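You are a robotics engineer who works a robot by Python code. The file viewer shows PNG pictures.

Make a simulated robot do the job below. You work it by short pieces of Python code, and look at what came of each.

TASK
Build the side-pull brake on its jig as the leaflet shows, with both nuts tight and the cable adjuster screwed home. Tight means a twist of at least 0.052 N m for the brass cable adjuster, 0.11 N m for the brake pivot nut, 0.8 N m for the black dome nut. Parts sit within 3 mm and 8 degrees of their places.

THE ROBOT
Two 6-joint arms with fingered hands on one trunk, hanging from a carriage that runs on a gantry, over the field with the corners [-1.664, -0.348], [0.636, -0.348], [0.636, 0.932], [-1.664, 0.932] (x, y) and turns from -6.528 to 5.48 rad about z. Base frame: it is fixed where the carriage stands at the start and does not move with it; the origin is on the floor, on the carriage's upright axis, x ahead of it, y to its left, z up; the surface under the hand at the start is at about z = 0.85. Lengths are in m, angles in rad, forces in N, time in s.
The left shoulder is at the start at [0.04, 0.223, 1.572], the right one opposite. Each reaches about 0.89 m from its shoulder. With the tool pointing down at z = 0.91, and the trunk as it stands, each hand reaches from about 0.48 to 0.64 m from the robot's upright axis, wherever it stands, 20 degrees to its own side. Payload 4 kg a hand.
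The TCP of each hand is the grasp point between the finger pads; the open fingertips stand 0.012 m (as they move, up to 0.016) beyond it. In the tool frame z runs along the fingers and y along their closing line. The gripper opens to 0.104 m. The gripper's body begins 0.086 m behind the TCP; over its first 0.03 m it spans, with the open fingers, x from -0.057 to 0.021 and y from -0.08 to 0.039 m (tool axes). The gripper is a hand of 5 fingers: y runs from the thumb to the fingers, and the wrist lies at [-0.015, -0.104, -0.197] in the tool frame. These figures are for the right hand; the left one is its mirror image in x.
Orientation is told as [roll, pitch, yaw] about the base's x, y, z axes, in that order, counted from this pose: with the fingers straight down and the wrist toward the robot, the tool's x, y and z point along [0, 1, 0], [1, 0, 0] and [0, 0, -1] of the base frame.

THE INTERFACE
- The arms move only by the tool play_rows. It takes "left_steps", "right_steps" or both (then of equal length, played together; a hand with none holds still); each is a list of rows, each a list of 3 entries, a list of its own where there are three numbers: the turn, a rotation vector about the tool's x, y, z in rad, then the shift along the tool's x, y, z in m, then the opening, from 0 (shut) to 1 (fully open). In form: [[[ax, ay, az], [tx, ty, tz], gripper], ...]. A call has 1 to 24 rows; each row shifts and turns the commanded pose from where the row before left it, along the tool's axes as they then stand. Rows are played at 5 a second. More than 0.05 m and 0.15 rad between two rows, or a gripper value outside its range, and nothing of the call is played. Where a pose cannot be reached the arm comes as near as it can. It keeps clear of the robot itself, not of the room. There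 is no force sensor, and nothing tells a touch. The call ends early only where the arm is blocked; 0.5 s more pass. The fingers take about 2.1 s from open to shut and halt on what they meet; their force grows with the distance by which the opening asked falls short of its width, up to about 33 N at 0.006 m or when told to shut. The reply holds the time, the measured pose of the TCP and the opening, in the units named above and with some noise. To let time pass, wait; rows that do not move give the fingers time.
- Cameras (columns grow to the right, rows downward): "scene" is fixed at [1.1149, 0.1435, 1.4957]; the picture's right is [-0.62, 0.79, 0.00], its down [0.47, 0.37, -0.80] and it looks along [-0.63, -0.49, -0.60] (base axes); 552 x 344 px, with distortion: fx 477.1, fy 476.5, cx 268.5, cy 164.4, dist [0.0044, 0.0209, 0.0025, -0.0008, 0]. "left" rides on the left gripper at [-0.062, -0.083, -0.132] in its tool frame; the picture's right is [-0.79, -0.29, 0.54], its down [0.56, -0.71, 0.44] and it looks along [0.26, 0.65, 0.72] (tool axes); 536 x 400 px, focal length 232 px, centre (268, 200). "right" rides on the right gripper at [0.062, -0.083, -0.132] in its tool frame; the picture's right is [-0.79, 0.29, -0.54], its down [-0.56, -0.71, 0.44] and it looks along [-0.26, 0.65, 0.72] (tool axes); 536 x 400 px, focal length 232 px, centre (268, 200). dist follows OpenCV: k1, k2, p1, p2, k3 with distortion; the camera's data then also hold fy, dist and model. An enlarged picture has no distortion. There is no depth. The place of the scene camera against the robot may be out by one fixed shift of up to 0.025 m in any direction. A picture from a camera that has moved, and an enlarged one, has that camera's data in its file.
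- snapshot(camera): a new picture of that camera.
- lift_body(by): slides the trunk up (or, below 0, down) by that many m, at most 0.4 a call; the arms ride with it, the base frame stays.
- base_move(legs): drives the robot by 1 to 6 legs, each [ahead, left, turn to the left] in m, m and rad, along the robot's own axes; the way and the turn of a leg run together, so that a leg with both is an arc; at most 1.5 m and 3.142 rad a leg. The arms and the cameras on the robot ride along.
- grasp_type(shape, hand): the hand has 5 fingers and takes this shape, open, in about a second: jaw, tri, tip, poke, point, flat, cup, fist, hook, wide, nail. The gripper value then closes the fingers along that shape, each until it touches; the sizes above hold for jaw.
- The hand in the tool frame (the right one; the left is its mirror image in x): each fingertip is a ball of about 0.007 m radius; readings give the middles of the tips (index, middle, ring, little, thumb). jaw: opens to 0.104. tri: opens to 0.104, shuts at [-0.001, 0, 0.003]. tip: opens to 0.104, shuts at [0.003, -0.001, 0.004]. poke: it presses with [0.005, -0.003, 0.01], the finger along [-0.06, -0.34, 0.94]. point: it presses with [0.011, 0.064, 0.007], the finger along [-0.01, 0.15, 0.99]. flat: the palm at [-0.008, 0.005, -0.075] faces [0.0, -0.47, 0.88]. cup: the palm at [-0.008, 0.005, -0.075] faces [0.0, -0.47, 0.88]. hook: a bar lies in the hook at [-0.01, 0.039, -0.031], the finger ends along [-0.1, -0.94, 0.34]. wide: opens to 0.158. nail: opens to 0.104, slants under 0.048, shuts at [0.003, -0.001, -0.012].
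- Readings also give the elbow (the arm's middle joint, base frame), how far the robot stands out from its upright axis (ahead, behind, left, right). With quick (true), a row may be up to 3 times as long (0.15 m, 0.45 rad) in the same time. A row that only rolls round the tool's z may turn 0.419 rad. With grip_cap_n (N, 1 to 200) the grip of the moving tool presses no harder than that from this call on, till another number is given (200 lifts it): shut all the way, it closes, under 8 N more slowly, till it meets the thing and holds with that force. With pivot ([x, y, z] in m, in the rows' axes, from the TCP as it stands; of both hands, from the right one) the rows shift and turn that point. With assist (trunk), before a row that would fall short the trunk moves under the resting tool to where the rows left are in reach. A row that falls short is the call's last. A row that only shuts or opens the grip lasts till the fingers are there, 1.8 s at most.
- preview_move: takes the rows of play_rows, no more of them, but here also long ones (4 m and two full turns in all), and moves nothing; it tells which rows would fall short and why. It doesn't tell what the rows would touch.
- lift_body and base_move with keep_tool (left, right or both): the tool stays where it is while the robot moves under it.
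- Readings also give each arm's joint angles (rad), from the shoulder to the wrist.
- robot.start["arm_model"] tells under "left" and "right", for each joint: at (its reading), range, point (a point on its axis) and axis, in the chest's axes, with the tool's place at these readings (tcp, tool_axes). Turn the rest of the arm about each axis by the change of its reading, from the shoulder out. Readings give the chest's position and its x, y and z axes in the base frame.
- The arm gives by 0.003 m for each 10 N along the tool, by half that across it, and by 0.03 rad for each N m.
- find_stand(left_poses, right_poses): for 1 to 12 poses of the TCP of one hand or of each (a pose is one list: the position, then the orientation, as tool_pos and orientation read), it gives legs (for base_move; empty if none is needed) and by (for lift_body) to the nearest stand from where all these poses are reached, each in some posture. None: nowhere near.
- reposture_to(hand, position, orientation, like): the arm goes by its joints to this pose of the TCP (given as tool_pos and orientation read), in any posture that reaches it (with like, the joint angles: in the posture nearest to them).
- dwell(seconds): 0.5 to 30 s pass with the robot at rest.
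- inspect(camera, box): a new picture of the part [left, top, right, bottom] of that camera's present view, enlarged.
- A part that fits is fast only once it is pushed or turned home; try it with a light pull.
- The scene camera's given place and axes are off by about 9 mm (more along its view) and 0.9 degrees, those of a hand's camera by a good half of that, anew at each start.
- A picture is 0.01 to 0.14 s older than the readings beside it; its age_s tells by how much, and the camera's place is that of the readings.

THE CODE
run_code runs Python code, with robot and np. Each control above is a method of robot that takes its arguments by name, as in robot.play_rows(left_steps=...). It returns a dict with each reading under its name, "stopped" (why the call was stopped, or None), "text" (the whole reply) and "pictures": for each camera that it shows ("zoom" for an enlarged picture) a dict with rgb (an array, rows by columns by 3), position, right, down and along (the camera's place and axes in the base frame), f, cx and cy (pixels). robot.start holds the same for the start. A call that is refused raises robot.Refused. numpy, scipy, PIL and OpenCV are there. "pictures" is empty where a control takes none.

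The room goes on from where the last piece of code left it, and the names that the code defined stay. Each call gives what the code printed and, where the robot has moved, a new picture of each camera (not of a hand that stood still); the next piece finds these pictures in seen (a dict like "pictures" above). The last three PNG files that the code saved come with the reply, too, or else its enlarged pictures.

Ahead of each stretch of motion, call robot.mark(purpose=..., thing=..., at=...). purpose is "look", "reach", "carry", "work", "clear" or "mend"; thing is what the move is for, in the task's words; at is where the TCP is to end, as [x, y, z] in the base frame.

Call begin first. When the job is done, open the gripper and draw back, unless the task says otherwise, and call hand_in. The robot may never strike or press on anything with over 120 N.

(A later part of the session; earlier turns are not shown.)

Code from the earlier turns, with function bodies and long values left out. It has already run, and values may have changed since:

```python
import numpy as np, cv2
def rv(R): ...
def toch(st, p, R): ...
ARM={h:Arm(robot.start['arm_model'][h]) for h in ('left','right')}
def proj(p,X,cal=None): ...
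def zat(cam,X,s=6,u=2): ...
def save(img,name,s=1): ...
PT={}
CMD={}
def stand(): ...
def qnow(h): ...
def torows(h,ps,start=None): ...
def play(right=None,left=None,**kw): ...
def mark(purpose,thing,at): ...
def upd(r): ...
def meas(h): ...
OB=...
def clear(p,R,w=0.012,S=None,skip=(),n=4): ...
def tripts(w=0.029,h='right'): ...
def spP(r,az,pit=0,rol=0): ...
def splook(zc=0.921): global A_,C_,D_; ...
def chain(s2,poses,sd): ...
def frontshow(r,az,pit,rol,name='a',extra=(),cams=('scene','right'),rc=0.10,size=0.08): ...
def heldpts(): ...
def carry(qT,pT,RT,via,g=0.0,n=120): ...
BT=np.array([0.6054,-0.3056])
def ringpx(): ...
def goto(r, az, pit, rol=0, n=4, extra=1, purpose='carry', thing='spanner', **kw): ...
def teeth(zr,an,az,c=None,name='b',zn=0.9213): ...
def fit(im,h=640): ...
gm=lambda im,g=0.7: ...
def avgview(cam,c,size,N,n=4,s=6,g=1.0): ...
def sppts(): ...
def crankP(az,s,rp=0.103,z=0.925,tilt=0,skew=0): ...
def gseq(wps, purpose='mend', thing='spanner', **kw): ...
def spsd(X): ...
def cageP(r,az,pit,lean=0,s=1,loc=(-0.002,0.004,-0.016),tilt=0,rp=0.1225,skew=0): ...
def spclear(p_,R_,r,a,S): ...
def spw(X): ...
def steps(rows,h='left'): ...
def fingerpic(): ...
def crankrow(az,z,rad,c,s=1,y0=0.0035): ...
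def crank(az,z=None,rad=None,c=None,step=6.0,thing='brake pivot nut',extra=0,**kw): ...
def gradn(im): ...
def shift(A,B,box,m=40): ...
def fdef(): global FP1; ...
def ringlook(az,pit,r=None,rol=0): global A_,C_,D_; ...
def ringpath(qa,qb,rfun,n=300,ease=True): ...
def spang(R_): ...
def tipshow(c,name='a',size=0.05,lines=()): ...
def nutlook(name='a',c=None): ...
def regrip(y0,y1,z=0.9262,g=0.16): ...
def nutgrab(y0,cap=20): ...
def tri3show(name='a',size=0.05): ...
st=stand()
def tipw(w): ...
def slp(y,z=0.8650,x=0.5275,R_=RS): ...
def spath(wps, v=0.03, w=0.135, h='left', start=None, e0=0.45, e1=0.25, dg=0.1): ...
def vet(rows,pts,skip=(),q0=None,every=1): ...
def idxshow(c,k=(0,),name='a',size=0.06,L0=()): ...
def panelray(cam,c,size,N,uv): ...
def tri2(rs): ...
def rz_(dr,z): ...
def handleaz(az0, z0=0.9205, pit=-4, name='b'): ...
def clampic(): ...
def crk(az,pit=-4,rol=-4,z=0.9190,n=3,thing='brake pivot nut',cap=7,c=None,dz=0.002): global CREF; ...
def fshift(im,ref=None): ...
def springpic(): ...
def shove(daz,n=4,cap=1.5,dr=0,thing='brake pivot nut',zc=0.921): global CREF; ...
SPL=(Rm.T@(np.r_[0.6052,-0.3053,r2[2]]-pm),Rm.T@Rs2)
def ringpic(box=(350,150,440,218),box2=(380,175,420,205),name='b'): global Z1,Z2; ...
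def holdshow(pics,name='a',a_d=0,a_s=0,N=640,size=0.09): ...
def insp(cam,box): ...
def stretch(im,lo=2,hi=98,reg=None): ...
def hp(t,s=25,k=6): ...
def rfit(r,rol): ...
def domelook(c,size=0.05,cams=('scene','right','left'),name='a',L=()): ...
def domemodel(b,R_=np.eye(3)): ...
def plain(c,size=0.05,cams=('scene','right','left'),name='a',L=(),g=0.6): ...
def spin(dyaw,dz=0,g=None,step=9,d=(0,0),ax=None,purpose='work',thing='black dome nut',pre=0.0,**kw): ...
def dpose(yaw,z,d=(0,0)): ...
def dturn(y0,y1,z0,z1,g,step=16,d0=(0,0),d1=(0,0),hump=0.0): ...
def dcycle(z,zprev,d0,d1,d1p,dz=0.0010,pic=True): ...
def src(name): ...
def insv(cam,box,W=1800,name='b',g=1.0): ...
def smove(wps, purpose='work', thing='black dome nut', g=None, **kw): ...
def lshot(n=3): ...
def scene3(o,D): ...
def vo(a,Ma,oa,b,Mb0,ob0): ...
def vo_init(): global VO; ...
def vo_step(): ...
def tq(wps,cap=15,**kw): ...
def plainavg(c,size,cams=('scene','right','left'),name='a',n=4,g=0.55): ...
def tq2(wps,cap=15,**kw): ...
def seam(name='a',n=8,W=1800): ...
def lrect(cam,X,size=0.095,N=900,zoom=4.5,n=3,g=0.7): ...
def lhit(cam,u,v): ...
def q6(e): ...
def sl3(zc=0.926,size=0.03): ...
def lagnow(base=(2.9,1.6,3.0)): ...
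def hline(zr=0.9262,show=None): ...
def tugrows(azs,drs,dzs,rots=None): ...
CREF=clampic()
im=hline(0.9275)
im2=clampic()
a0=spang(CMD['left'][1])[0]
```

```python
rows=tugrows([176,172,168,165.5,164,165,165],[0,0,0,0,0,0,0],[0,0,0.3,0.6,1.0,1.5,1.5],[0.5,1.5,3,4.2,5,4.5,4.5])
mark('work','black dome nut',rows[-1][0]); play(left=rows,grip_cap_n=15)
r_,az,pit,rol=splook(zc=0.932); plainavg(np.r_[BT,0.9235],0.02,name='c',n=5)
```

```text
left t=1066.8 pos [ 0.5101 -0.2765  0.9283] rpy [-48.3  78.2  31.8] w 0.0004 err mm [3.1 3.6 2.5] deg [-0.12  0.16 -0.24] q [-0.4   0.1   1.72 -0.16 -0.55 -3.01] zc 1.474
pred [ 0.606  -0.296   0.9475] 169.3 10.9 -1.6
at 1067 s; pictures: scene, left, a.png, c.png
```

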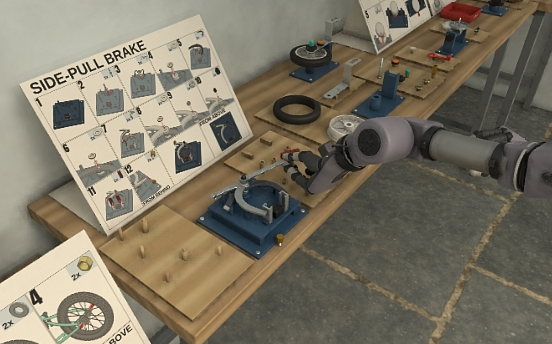

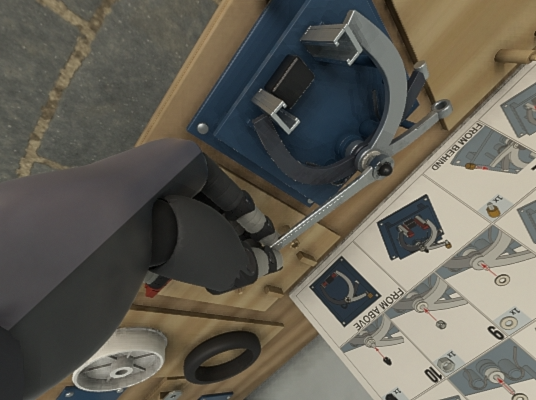

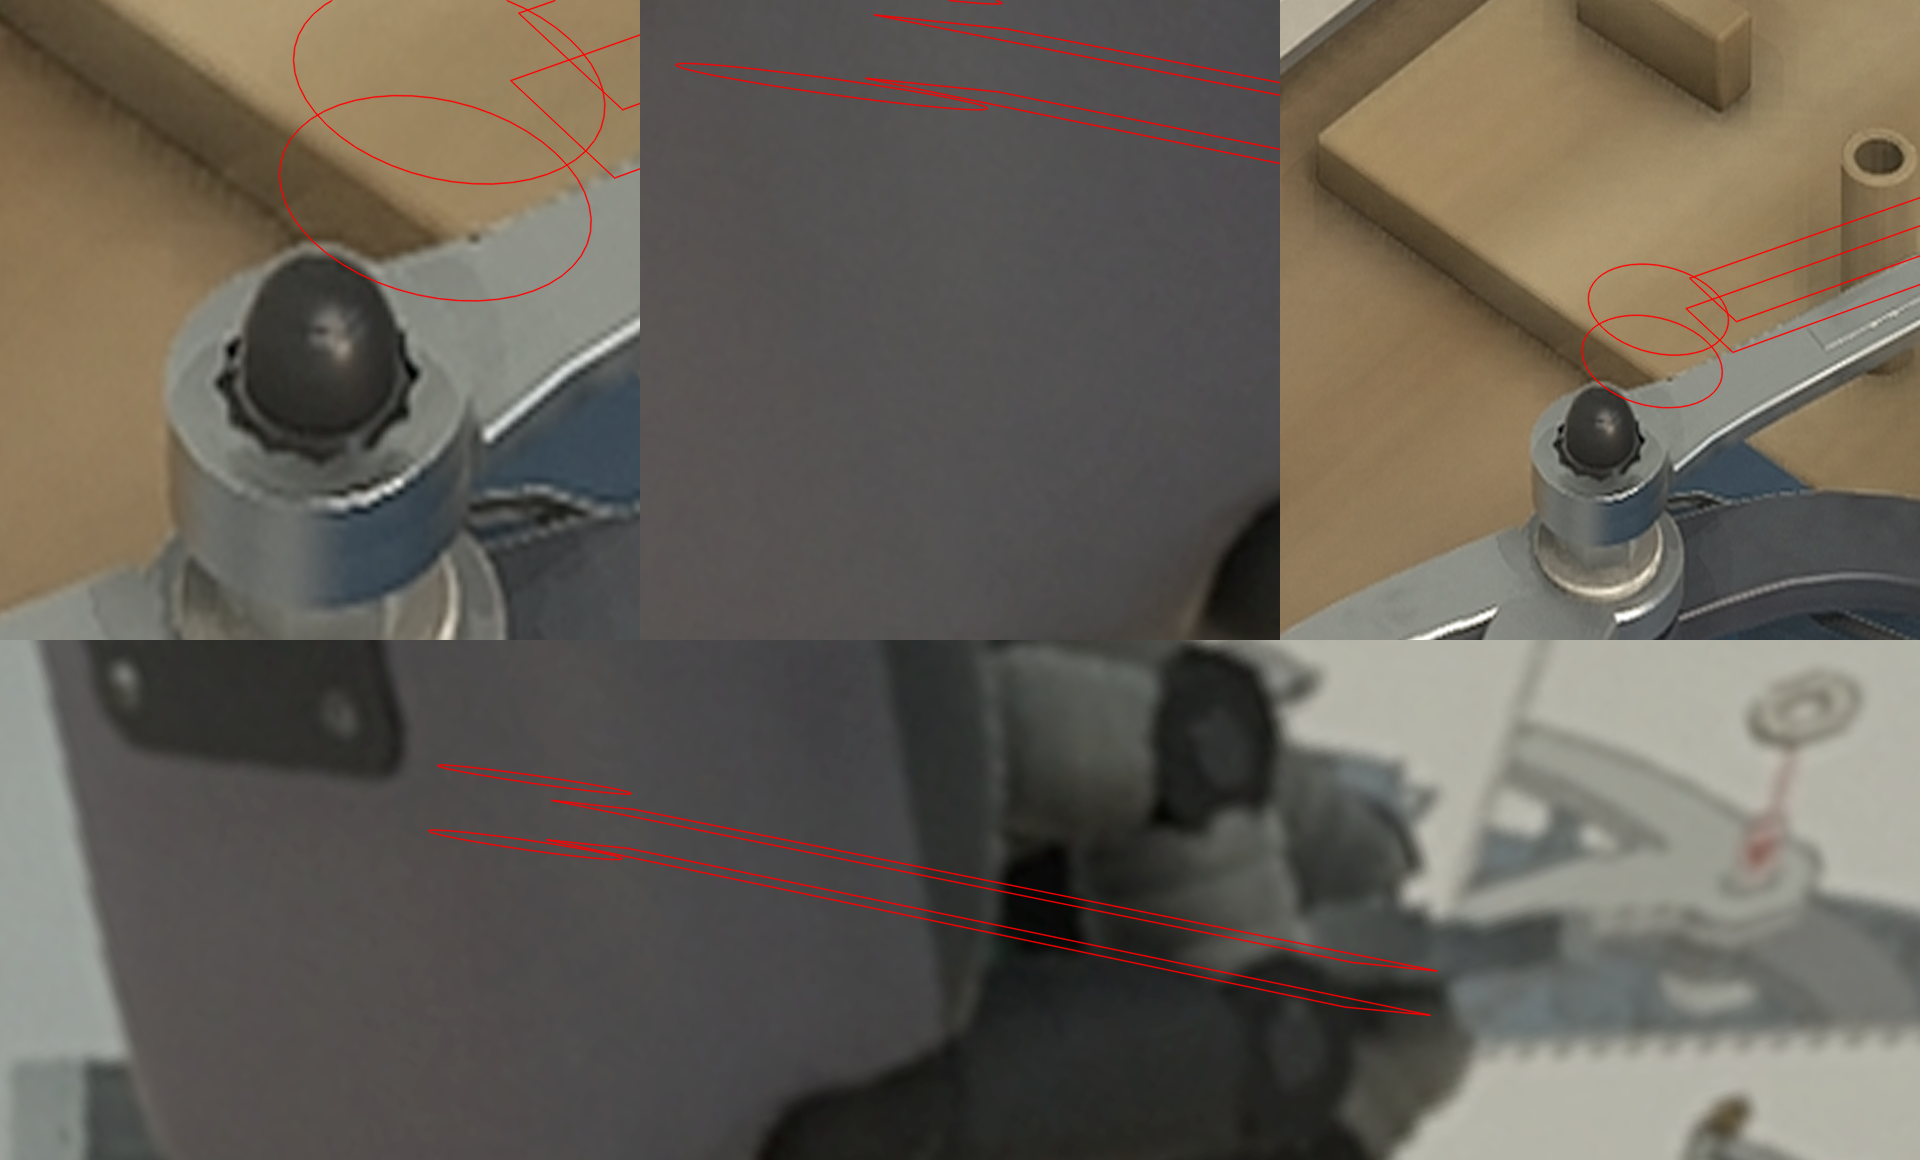

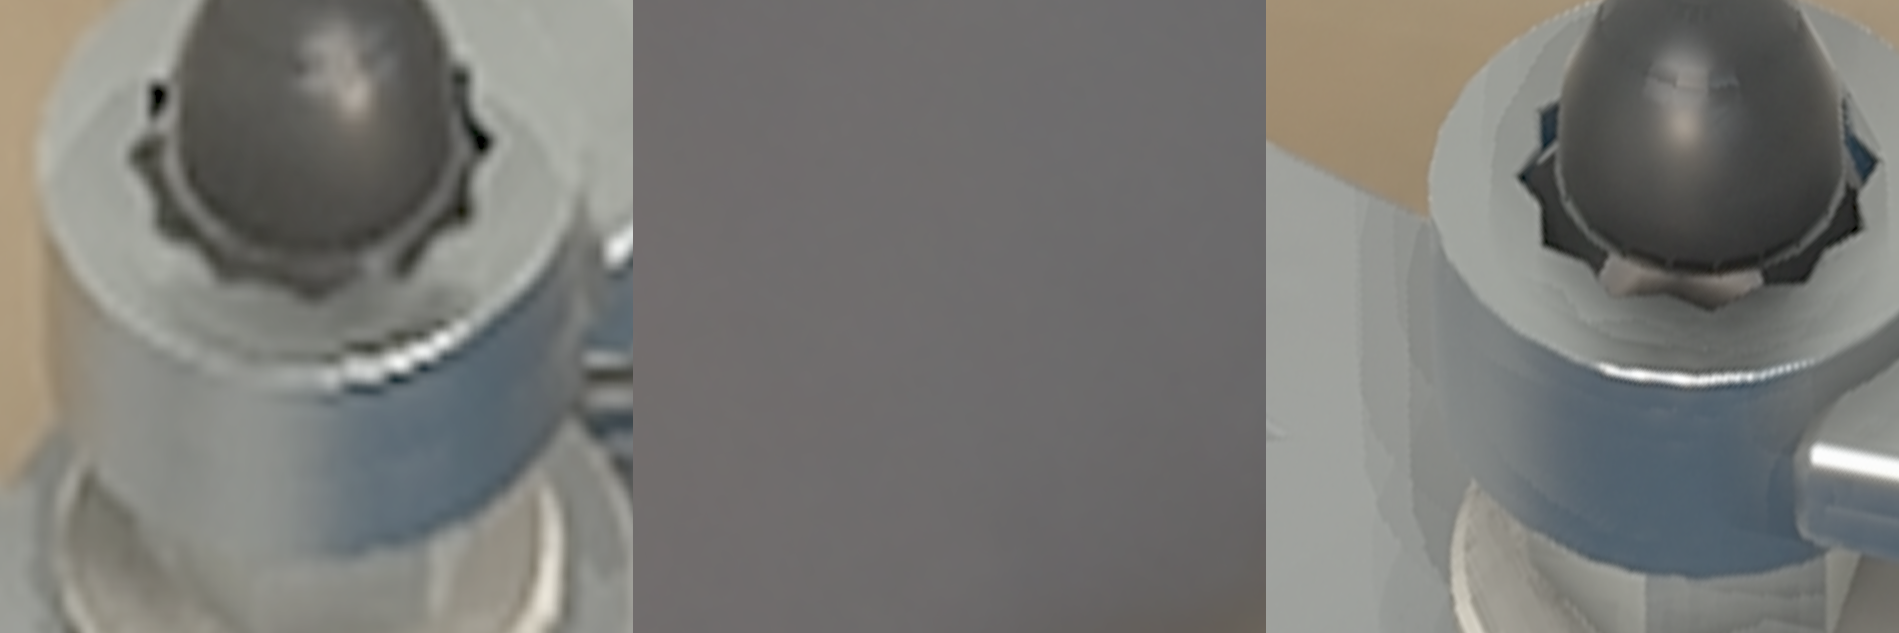

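```python
def rectv(cam,c,size=0.022,N=900,n=3,g=0.55):
    u=(np.arange(N)-N/2+0.5)*size/N; G=np.stack([c[0]+u[None,:]+0*u[:,None],c[1]-u[:,None]+0*u[None,:],np.full((N,N),c[2])],-1); acc=0
    for _ in range(n):
        q_=zat(cam,c,6,2); uv=proj(q_,G).astype(np.float32); acc=acc+cv2.remap(q_['rgb'],uv[...,0],uv[...,1],cv2.INTER_CUBIC).astype(float)/n
    return gm(acc.astype(np.uint8),g)
save(np.hstack([rectv('left',np.r_[BT,0.929],0.026,n=1),rectv('scene',np.r_[BT,0.929],0.026)]),'a')
plainavg(np.r_[BT,0.9255],0.028,cams=('scene','left'),name='b',n=3); im=hline(0.927)
```

```text
handle: at ring 7.26, at clamp 0.43 mm (+ = lags), n 36, res 0.04, width 9.7
at 1067 s; pictures: a.png, b.png
```

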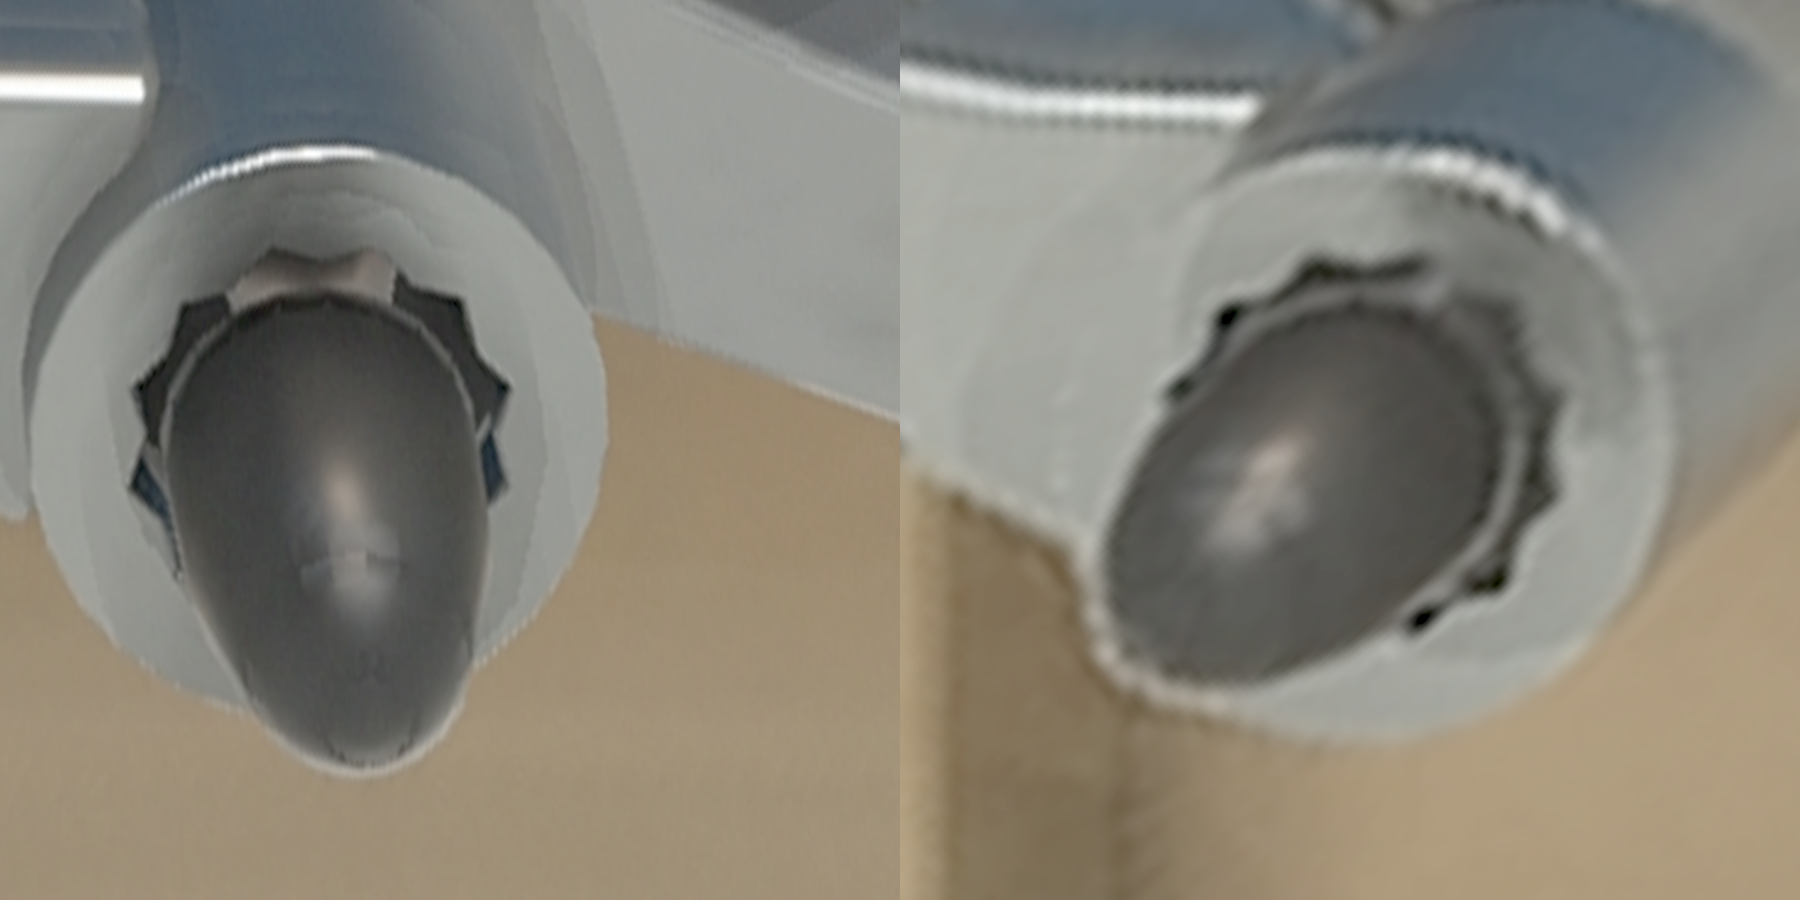

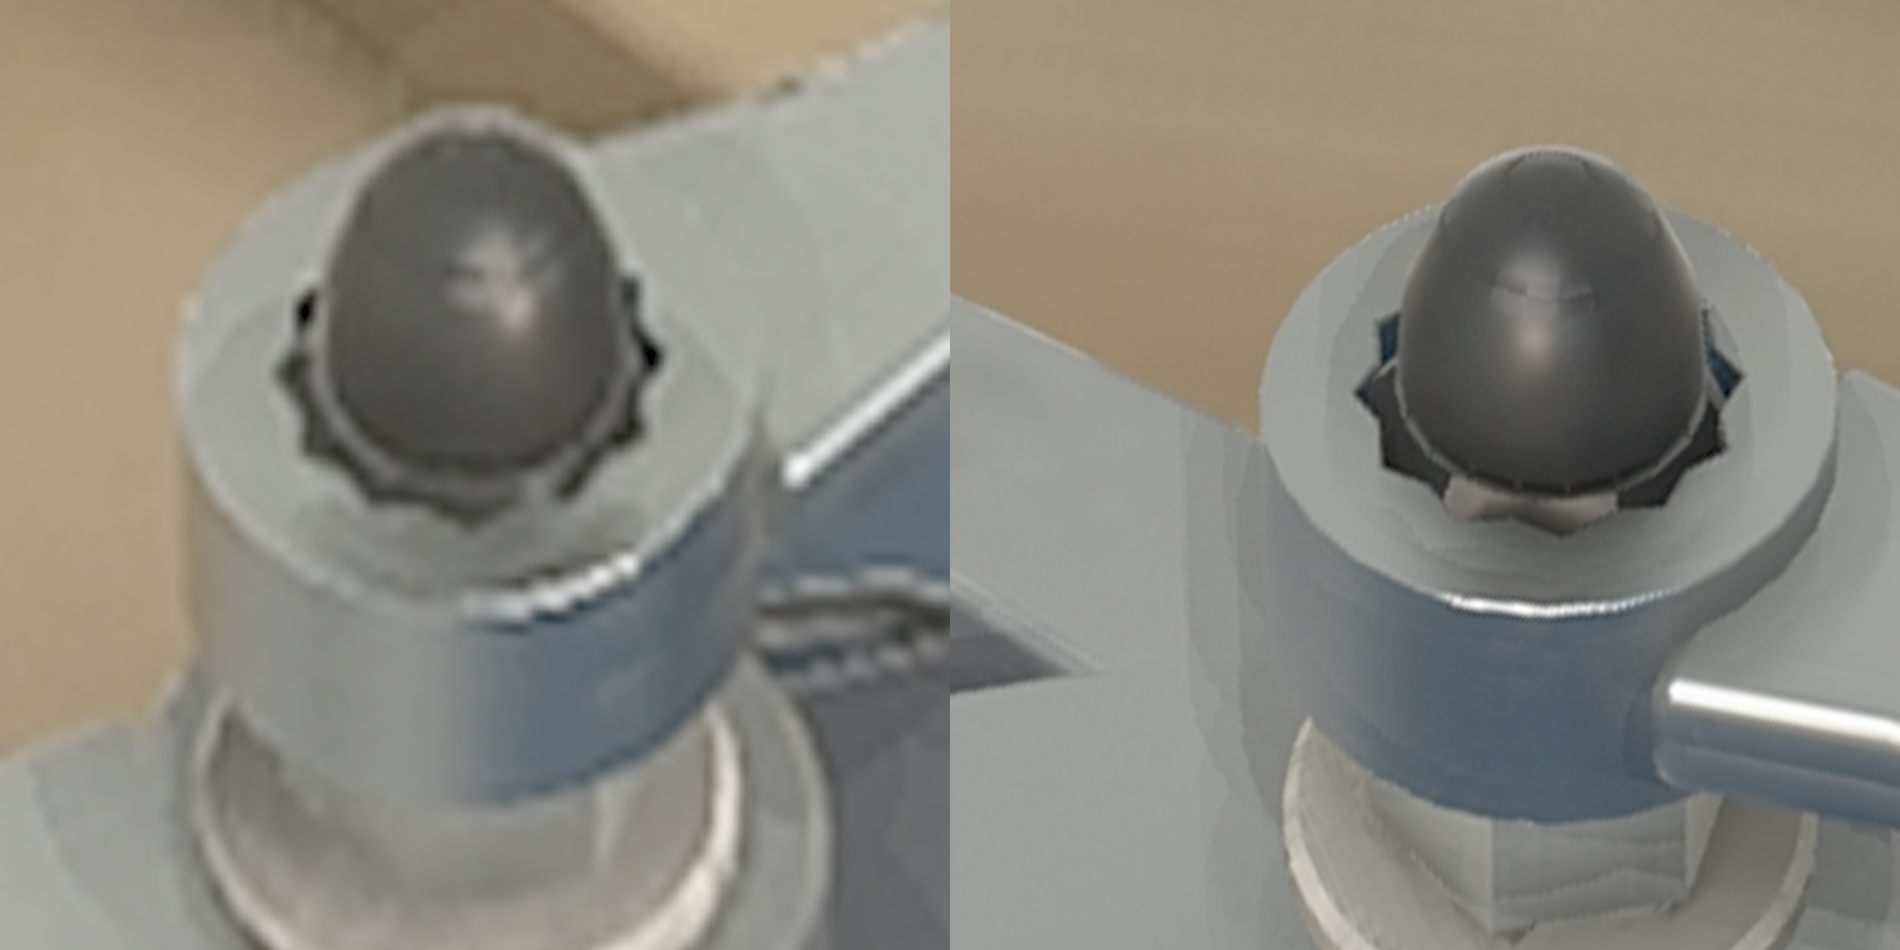

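```python
src('mg'); src('stand'); src('chain'); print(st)
p,R=CMD['left']; RC=np.r_[0.6026,-0.3075,0.9453]; print(p+R@SPL[0],spang(R), p)
def arcpose(a,hz,pit,rol,z=None):
    # TCP where it would be with the handle at a; hand's own azimuth hz
    p_,_=spP(RC,a,11.0,-1.8); _,R_=spP(RC,hz,pit,rol); return p_,R_
print(arcpose(165,169.5,11,-1.8)[0])
```

```text
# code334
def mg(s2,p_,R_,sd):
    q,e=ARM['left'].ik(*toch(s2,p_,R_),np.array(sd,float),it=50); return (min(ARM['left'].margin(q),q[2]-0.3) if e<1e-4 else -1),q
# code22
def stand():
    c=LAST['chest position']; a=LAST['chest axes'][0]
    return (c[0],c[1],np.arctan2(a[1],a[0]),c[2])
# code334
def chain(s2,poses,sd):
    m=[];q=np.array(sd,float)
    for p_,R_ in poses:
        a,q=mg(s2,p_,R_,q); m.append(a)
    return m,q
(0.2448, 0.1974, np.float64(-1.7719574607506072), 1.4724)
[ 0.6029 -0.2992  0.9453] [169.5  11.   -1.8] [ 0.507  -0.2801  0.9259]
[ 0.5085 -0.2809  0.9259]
at 1067 s; pictures: none, as the robot has not moved
```

```python
RC=np.r_[0.6011,-0.3067,0.9453]; print(arcpose(165,169.5,11,-1.8)[0])
q0=qnow('left')
def minhz(s2,a,pit,rol,sd=q0):
    q=np.array(sd); last=None
    for hz in np.arange(185,a-1,-1.0):
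        p_,R_=arcpose(a,hz,pit,rol); q,e=ARM['left'].ik(*toch(s2,p_,R_),q,it=40)
        if e>1e-4 or ARM['left'].margin(q)<0.005:
            if last is not None: break
            continue
        last=(hz,q.round(2))
    return last
for pit_,rol_ in [(11,-2),(11,-12),(11,6),(16,-2),(4,-2)]:
    print(pit_,rol_,[minhz(st,a,pit_,rol_) for a in (165,146)])
for d in [(0,0,0,-0.08),(0,0,0,0.06),(0.08,0,0,0),(-0.08,0,0,0),(0,0.06,0,0),(0,-0.06,0,0),(0,0,0.2,0),(0,0,-0.2,0)]:
    s2=tuple(np.array(st)+d); print(d,[minhz(s2,a,11,-2) for a in (165,146)])
```

```text
[ 0.507  -0.2801  0.9259]
11 -2 [(np.float64(170.0), array([-0.38,  0.09,  1.71, -0.19, -0.55, -2.99])), (np.float64(169.0), array([-0.47,  0.12,  1.75, -0.16, -0.51, -2.98]))]
11 -12 [(np.float64(173.0), array([-0.32,  0.05,  1.77, -0.2 , -0.86, -2.99])), (np.float64(172.0), array([-0.42,  0.09,  1.83, -0.17, -0.82, -2.98]))]
11 6 [(np.float64(168.0), array([-0.41,  0.11,  1.62, -0.2 , -0.3 , -2.97])), (np.float64(167.0), array([-0.49,  0.15,  1.66, -0.2 , -0.25, -2.94]))]
16 -2 [(np.float64(169.0), array([-0.38,  0.07,  1.67, -0.31, -0.53, -2.97])), (np.float64(167.0), array([-0.47,  0.11,  1.73, -0.26, -0.48, -2.99]))]
4 -2 [(np.float64(172.0), array([-0.39,  0.11,  1.74, -0.04, -0.58, -2.98])), (np.float64(170.0), array([-0.48,  0.17,  1.79,  0.01, -0.53, -3.  ]))]
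(0, 0, 0, -0.08) [(np.float64(173.0), array([-0.42,  0.08,  1.99, -0.19, -0.82, -2.99])), (np.float64(169.0), array([-0.54,  0.17,  2.06, -0.11, -0.75, -2.99]))]
(0, 0, 0, 0.06) [(np.float64(168.0), array([-0.32,  0.08,  1.44, -0.2 , -0.35, -2.99])), (np.float64(168.0), array([-0.4 ,  0.11,  1.49, -0.21, -0.32, -2.95]))]
(0.08, 0, 0, 0) [(np.float64(172.0), array([-0.33, -0.16,  1.66, -0.44, -0.56, -2.98])), (np.float64(172.0), array([-0.42, -0.15,  1.72, -0.42, -0.53, -2.98]))]
(-0.08, 0, 0, 0) [(np.float64(167.0), array([-0.44,  0.35,  1.68,  0.06, -0.46, -2.99])), (np.float64(165.0), array([-0.54,  0.41,  1.71,  0.08, -0.39, -2.97]))]
(0, 0.06, 0, 0) [(np.float64(172.0), array([-0.21,  0.09,  1.57, -0.19, -0.6 , -2.97])), (np.float64(171.0), array([-0.3 ,  0.13,  1.64, -0.15, -0.57, -2.97]))]
(0, -0.06, 0, 0) [(np.float64(169.0), array([-0.55,  0.07,  1.8 , -0.23, -0.48, -2.98])), (np.float64(167.0), array([-0.64,  0.12,  1.83, -0.19, -0.42, -2.98]))]
(0, 0, 0.2, 0) [None, (np.float64(183.0), array([-0.29, -0.15,  1.63, -0.41, -0.57, -2.99]))]
(0, 0, -0.2, 0) [(np.float64(165.0), array([-0.59,  0.29,  1.72, -0.35, -0.43, -2.54])), (np.float64(148.0), array([-0.73,  0.47,  1.77,  0.09, -0.24, -2.98]))]
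at 1067 s; pictures: none, as the robot has not moved
```

```python
sn=robot.snapshot(camera='right')['pictures']['right']; print(proj(sn,np.r_[BT,0.92]))
src('fixby'); print(type(PT), PT if len(str(PT))<1500 else str(PT)[:1500]); src('zat'); src('carry'); src('best')
for dh in (-0.2,-0.25,-0.3):
    s2=tuple(np.array(st)+[0,0,dh,0]); 
    m,q=chain(s2,[arcpose(165,169.5,11,-1.8)],q0); m2,q2=chain(s2,[arcpose(a,a+3,11,-1.8) for a in (165,158,151,144)],q)
    ps=[spP([0.5935-0.1*t,-0.3-0.108*t,0.95-0.077*t],150+30*t,11*(1-t),-2-48*t) for t in np.linspace(0,1,8)]
    m3,q3=chain(s2,ps,q2); print(dh,np.round(m,2),q.round(2),np.round(m2,2),q2.round(2),np.round(m3,2),q3.round(2))
```

```text
Traceback (most recent call last):
  File "code657", line 1, in <module>
    sn=robot.snapshot(camera='right')['pictures']['right']; print(proj(sn,np.r_[BT,0.92]))
                                                                  ~~~~^^^^^^^^^^^^^^^^^^^
KeyError: 'cam'
at 1067 s; pictures: none, as the robot has not moved
```

```python
src('proj'); src('fixby'); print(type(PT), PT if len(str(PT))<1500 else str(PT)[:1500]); src('zat'); src('carry'); src('best')
for dh in (-0.2,-0.25,-0.3):
    s2=tuple(np.array(st)+[0,0,dh,0]); 
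    m,q=chain(s2,[arcpose(165,169.5,11,-1.8)],q0); m2,q2=chain(s2,[arcpose(a,a+3,11,-1.8) for a in (165,158,151,144)],q)
    ps=[spP([0.5935-0.1*t,-0.3-0.108*t,0.95-0.077*t],150+30*t,11*(1-t),-2-48*t) for t in np.linspace(0,1,8)]
    m3,q3=chain(s2,ps,q2); print(dh,np.round(m,2),q.round(2),np.round(m2,2),q2.round(2),np.round(m3,2),q3.round(2))
```

```text
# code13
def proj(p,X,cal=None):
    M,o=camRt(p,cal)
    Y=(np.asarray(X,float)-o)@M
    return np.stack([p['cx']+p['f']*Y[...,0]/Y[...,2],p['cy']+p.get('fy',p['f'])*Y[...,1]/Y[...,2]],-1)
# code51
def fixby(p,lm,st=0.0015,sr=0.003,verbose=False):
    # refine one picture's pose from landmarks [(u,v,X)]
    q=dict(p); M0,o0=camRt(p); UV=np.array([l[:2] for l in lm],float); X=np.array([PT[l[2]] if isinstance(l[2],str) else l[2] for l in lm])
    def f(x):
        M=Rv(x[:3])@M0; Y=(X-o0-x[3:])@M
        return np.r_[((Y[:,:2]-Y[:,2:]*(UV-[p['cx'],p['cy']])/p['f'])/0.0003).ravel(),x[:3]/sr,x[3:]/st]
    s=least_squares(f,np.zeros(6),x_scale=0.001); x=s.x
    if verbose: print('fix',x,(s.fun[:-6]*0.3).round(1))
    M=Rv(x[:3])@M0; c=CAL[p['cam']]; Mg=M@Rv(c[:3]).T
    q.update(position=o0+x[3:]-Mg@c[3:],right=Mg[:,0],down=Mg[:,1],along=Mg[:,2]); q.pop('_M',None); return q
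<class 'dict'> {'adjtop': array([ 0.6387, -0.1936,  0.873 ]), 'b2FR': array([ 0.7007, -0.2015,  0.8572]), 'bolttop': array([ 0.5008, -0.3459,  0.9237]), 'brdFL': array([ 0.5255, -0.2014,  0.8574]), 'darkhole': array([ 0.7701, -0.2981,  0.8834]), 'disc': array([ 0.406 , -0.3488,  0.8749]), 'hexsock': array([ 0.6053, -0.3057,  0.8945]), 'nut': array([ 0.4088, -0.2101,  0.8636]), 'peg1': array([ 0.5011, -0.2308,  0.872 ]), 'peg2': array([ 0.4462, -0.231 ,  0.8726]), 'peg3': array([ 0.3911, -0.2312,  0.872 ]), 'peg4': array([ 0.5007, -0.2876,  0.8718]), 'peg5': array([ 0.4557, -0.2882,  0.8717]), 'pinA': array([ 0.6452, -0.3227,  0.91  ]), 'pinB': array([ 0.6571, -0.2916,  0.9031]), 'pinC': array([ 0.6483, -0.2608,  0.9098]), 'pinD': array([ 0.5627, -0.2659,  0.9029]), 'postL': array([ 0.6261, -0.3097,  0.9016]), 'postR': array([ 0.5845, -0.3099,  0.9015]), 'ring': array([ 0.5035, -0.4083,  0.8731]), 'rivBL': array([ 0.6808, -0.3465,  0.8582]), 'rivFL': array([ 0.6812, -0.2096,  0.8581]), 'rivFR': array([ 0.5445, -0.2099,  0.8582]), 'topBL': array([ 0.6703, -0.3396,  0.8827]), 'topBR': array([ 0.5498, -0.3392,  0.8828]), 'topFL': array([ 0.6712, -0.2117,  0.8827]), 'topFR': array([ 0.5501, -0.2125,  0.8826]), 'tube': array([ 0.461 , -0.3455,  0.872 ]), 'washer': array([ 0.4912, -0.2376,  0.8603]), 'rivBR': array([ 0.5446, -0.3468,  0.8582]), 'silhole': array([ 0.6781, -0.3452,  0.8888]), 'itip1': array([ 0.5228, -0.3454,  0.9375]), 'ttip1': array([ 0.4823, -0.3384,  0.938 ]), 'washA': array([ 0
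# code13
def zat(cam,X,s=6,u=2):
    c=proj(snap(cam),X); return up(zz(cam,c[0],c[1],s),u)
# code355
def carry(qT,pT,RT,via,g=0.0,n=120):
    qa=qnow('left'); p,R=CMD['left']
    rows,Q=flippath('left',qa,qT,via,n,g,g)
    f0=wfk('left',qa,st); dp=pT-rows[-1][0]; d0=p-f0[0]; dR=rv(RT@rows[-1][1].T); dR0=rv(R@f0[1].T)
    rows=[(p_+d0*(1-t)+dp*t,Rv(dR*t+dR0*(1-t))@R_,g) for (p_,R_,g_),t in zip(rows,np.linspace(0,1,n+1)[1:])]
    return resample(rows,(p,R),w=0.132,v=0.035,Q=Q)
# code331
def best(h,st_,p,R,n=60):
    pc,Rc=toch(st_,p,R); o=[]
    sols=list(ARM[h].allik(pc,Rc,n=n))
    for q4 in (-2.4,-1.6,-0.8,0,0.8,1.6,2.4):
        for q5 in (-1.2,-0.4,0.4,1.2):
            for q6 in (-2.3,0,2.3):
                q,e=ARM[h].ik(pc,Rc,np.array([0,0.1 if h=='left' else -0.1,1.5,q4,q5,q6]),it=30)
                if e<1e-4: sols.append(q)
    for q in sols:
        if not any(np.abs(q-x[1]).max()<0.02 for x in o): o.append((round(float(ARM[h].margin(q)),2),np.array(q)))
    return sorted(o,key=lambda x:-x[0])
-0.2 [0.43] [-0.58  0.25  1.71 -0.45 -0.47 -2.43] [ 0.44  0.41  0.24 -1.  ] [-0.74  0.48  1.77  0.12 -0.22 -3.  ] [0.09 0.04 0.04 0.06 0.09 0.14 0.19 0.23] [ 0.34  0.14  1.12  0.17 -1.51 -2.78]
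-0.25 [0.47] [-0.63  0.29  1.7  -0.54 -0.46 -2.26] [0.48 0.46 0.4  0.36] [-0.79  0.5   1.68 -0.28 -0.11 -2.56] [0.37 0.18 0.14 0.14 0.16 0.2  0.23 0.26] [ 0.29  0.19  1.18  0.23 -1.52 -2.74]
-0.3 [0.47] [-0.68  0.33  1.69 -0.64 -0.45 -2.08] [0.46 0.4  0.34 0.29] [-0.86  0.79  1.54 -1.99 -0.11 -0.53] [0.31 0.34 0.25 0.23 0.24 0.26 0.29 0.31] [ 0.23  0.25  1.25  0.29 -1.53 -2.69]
at 1067 s; pictures: none, as the robot has not moved
```

```python
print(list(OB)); src('tripts'); src('upd'); src('snap'); src('camRt')
s2=tuple(np.array(st)+[0,0,-0.25,0]); m,q=chain(s2,[arcpose(165,169.5,11,-1.8)],q0)
for rol_ in (-3,-8):
    ps=[arcpose(a,a+3,11,rol_) for a in (165,160,155,150,146,142)]
    print(np.round(chain(s2,ps,q)[0],2),chain(s2,ps,q)[1].round(2),[clear(*x,S=tripts(0.003,'left'),skip=('spanner','dome','nut'),n=1)[0] for x in ps])
```

```text
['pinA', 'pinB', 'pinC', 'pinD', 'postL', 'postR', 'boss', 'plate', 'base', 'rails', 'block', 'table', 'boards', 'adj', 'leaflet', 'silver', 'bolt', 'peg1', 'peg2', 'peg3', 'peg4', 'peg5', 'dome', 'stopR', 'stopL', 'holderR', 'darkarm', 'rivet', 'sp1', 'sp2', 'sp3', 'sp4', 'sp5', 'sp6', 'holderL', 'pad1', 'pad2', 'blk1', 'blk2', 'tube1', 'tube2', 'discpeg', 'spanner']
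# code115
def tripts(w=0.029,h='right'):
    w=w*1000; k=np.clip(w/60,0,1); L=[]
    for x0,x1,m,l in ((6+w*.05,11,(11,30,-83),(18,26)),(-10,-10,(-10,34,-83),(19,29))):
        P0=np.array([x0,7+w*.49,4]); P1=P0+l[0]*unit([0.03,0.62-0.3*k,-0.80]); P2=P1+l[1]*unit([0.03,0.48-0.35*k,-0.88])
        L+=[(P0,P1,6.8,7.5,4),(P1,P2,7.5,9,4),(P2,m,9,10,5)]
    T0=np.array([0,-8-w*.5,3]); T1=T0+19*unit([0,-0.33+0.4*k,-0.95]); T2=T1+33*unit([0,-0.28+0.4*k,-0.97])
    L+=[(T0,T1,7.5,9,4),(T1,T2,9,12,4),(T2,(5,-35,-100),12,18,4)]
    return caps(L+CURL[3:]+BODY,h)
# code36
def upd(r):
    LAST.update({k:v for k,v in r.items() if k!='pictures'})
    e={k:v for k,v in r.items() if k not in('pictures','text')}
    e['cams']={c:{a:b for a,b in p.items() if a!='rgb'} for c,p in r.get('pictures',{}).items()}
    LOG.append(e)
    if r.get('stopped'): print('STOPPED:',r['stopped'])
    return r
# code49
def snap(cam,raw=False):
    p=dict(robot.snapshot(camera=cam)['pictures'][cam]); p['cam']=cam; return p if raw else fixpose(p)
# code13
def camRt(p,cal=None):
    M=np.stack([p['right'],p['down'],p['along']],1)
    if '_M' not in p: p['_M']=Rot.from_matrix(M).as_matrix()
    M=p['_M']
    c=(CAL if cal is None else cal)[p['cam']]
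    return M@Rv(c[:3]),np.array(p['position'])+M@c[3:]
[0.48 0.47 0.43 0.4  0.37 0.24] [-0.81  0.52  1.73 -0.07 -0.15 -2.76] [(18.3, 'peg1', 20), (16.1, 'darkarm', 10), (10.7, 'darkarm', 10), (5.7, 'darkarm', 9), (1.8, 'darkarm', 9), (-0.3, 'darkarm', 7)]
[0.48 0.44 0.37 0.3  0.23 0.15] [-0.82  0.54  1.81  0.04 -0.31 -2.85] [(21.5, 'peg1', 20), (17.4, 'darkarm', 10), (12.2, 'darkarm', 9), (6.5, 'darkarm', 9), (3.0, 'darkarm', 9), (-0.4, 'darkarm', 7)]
at 1067 s; pictures: none, as the robot has not moved
```

```python
pm0,Rm0=meas('left'); mark('mend','spanner',CMD['left'][0])
r=upd(robot.base_move(legs=[[0,0,-0.25]],keep_tool='left')); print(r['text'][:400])
st=stand(); pm1,Rm1=meas('left'); print(st,(pm1-pm0)*1000,np.degrees(rv(Rm1@Rm0.T)),qnow('left'))
src('fixpose'); src('torows'); src('meas')
plainavg(np.r_[BT,0.9255],0.028,cams=('scene','left'),name='b',n=2)
```

```text
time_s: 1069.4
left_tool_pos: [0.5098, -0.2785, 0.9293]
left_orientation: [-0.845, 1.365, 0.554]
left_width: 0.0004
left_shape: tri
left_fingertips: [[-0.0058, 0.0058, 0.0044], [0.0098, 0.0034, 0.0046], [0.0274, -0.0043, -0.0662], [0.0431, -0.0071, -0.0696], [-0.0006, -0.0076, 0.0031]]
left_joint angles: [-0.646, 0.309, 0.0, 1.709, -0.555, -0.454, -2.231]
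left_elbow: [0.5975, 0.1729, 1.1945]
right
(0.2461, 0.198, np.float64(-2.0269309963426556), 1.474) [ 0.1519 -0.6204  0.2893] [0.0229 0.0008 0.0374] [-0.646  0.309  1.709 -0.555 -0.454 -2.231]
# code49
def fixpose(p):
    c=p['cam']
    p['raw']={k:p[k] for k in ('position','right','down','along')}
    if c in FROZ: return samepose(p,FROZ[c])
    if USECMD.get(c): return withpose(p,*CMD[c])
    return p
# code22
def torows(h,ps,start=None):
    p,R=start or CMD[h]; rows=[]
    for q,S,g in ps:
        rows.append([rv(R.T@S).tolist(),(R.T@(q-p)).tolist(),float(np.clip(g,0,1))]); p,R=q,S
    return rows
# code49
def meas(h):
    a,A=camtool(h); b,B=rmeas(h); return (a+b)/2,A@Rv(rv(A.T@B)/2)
at 1069 s; pictures: scene, right, b.png
```

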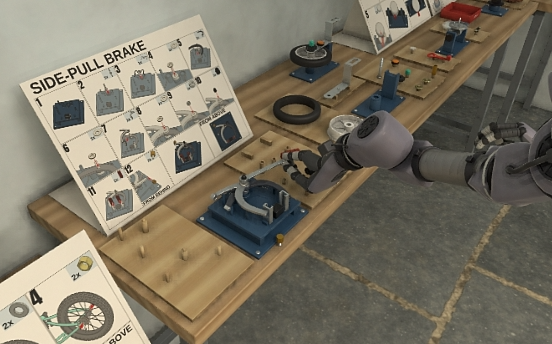

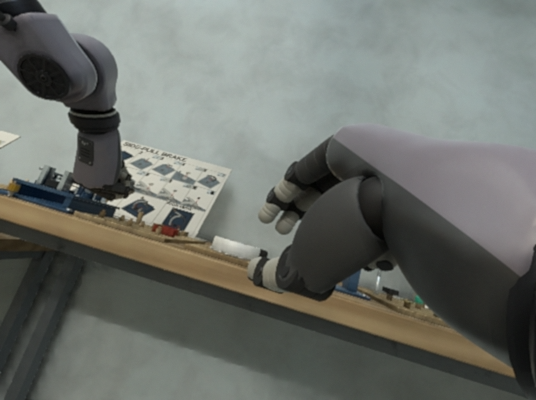

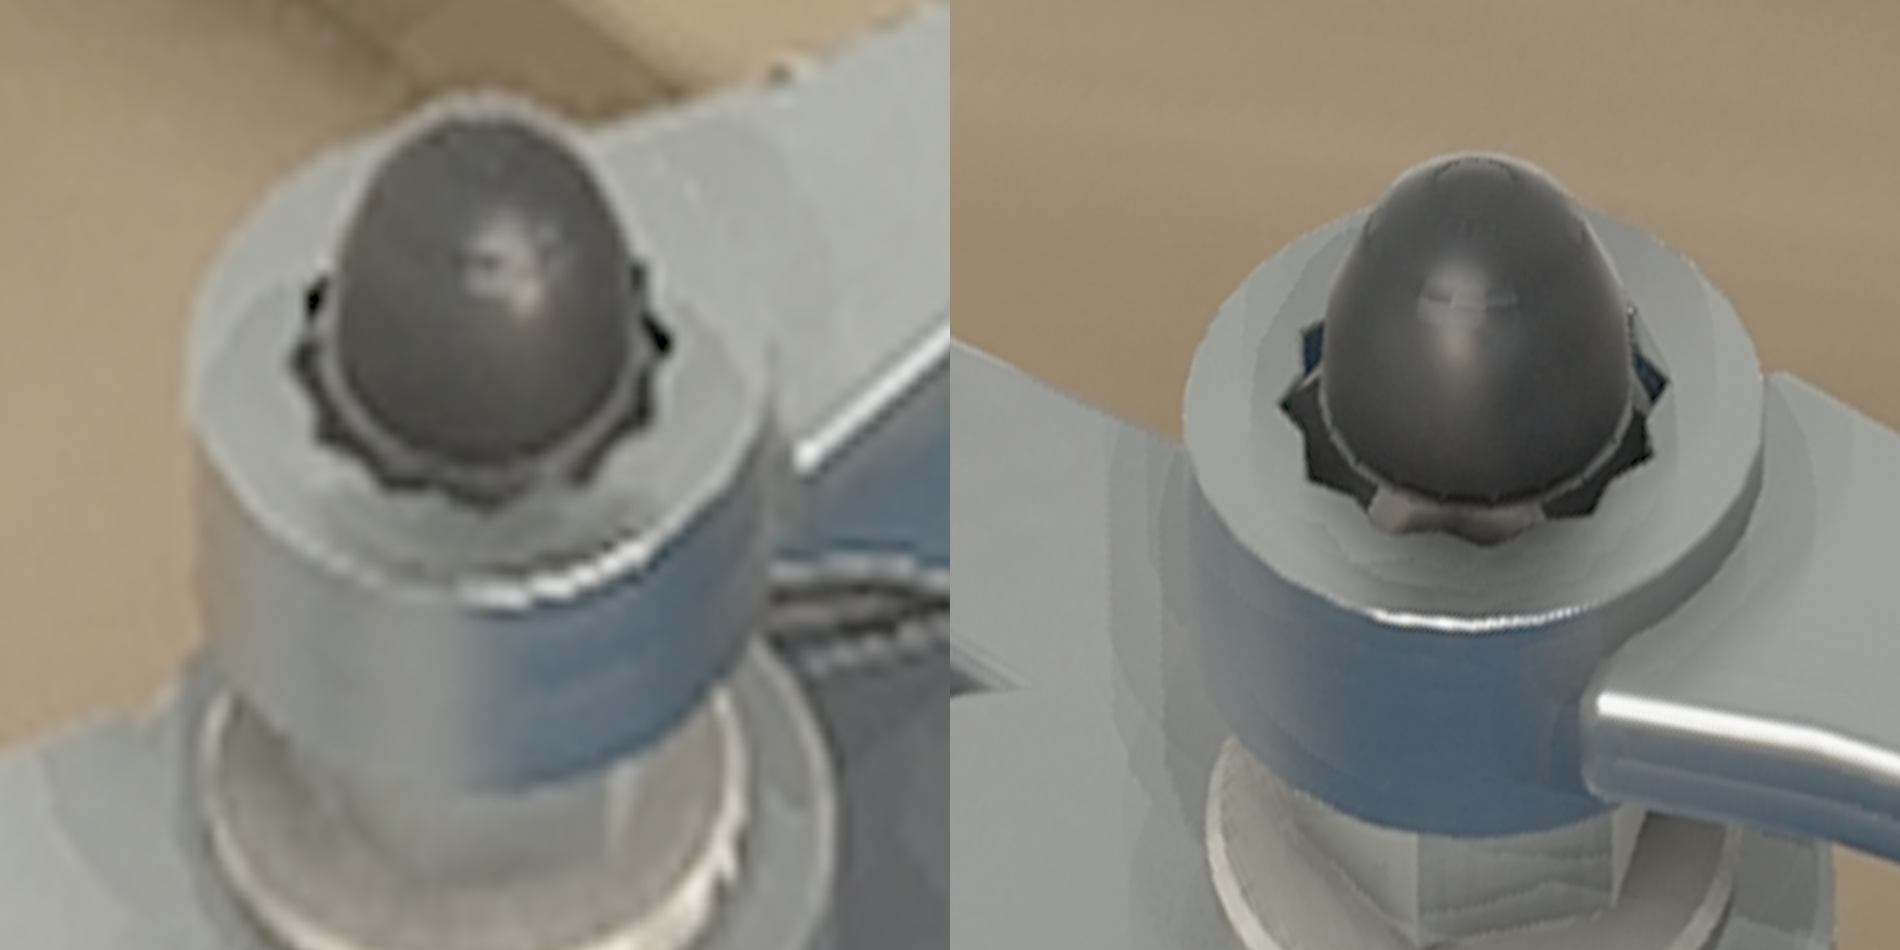

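```python
rows=[(*arcpose(a,a+4.5,11,rl),0.0) for a,rl in zip((162.5,159,155.5,152.5,150,148.5,148.5),(-2.5,-3.5,-4,-4,-4,-4,-4))]
vet(rows,lambda g:tripts(0.003,'left'),skip=('spanner','dome','nut'))
mark('mend','spanner',rows[-1][0]); play(left=rows,grip_cap_n=15)
plainavg(np.r_[BT,0.928],0.034,cams=('scene','left'),name='b',n=2); save(np.hstack([rectv('left',np.r_[BT,0.929],0.026,n=1),rectv('scene',np.r_[BT,0.929],0.026)]),'a')
```

```text
7 rows, step [0.006 0.06 ] min margin 0.39 q end [-0.76  0.45  1.74 -0.28 -0.27 -2.54]
  clear [(18.1, 'peg1'), (16.6, 'darkarm'), (13.1, 'darkarm'), (10.0, 'darkarm'), (7.1, 'darkarm'), (5.6, 'darkarm'), (5.6, 'darkarm')]
left t=1071.0 pos [ 0.5209 -0.2529  0.9284] rpy [-41.   76.9  22.8] w 0.0004 err mm [2.4 1.6 2.5] deg [-0.07  0.47 -0.29] q [-0.78  0.47  1.74 -0.3  -0.25 -2.49] zc 1.474
at 1071 s; pictures: scene, left, b.png, a.png
```

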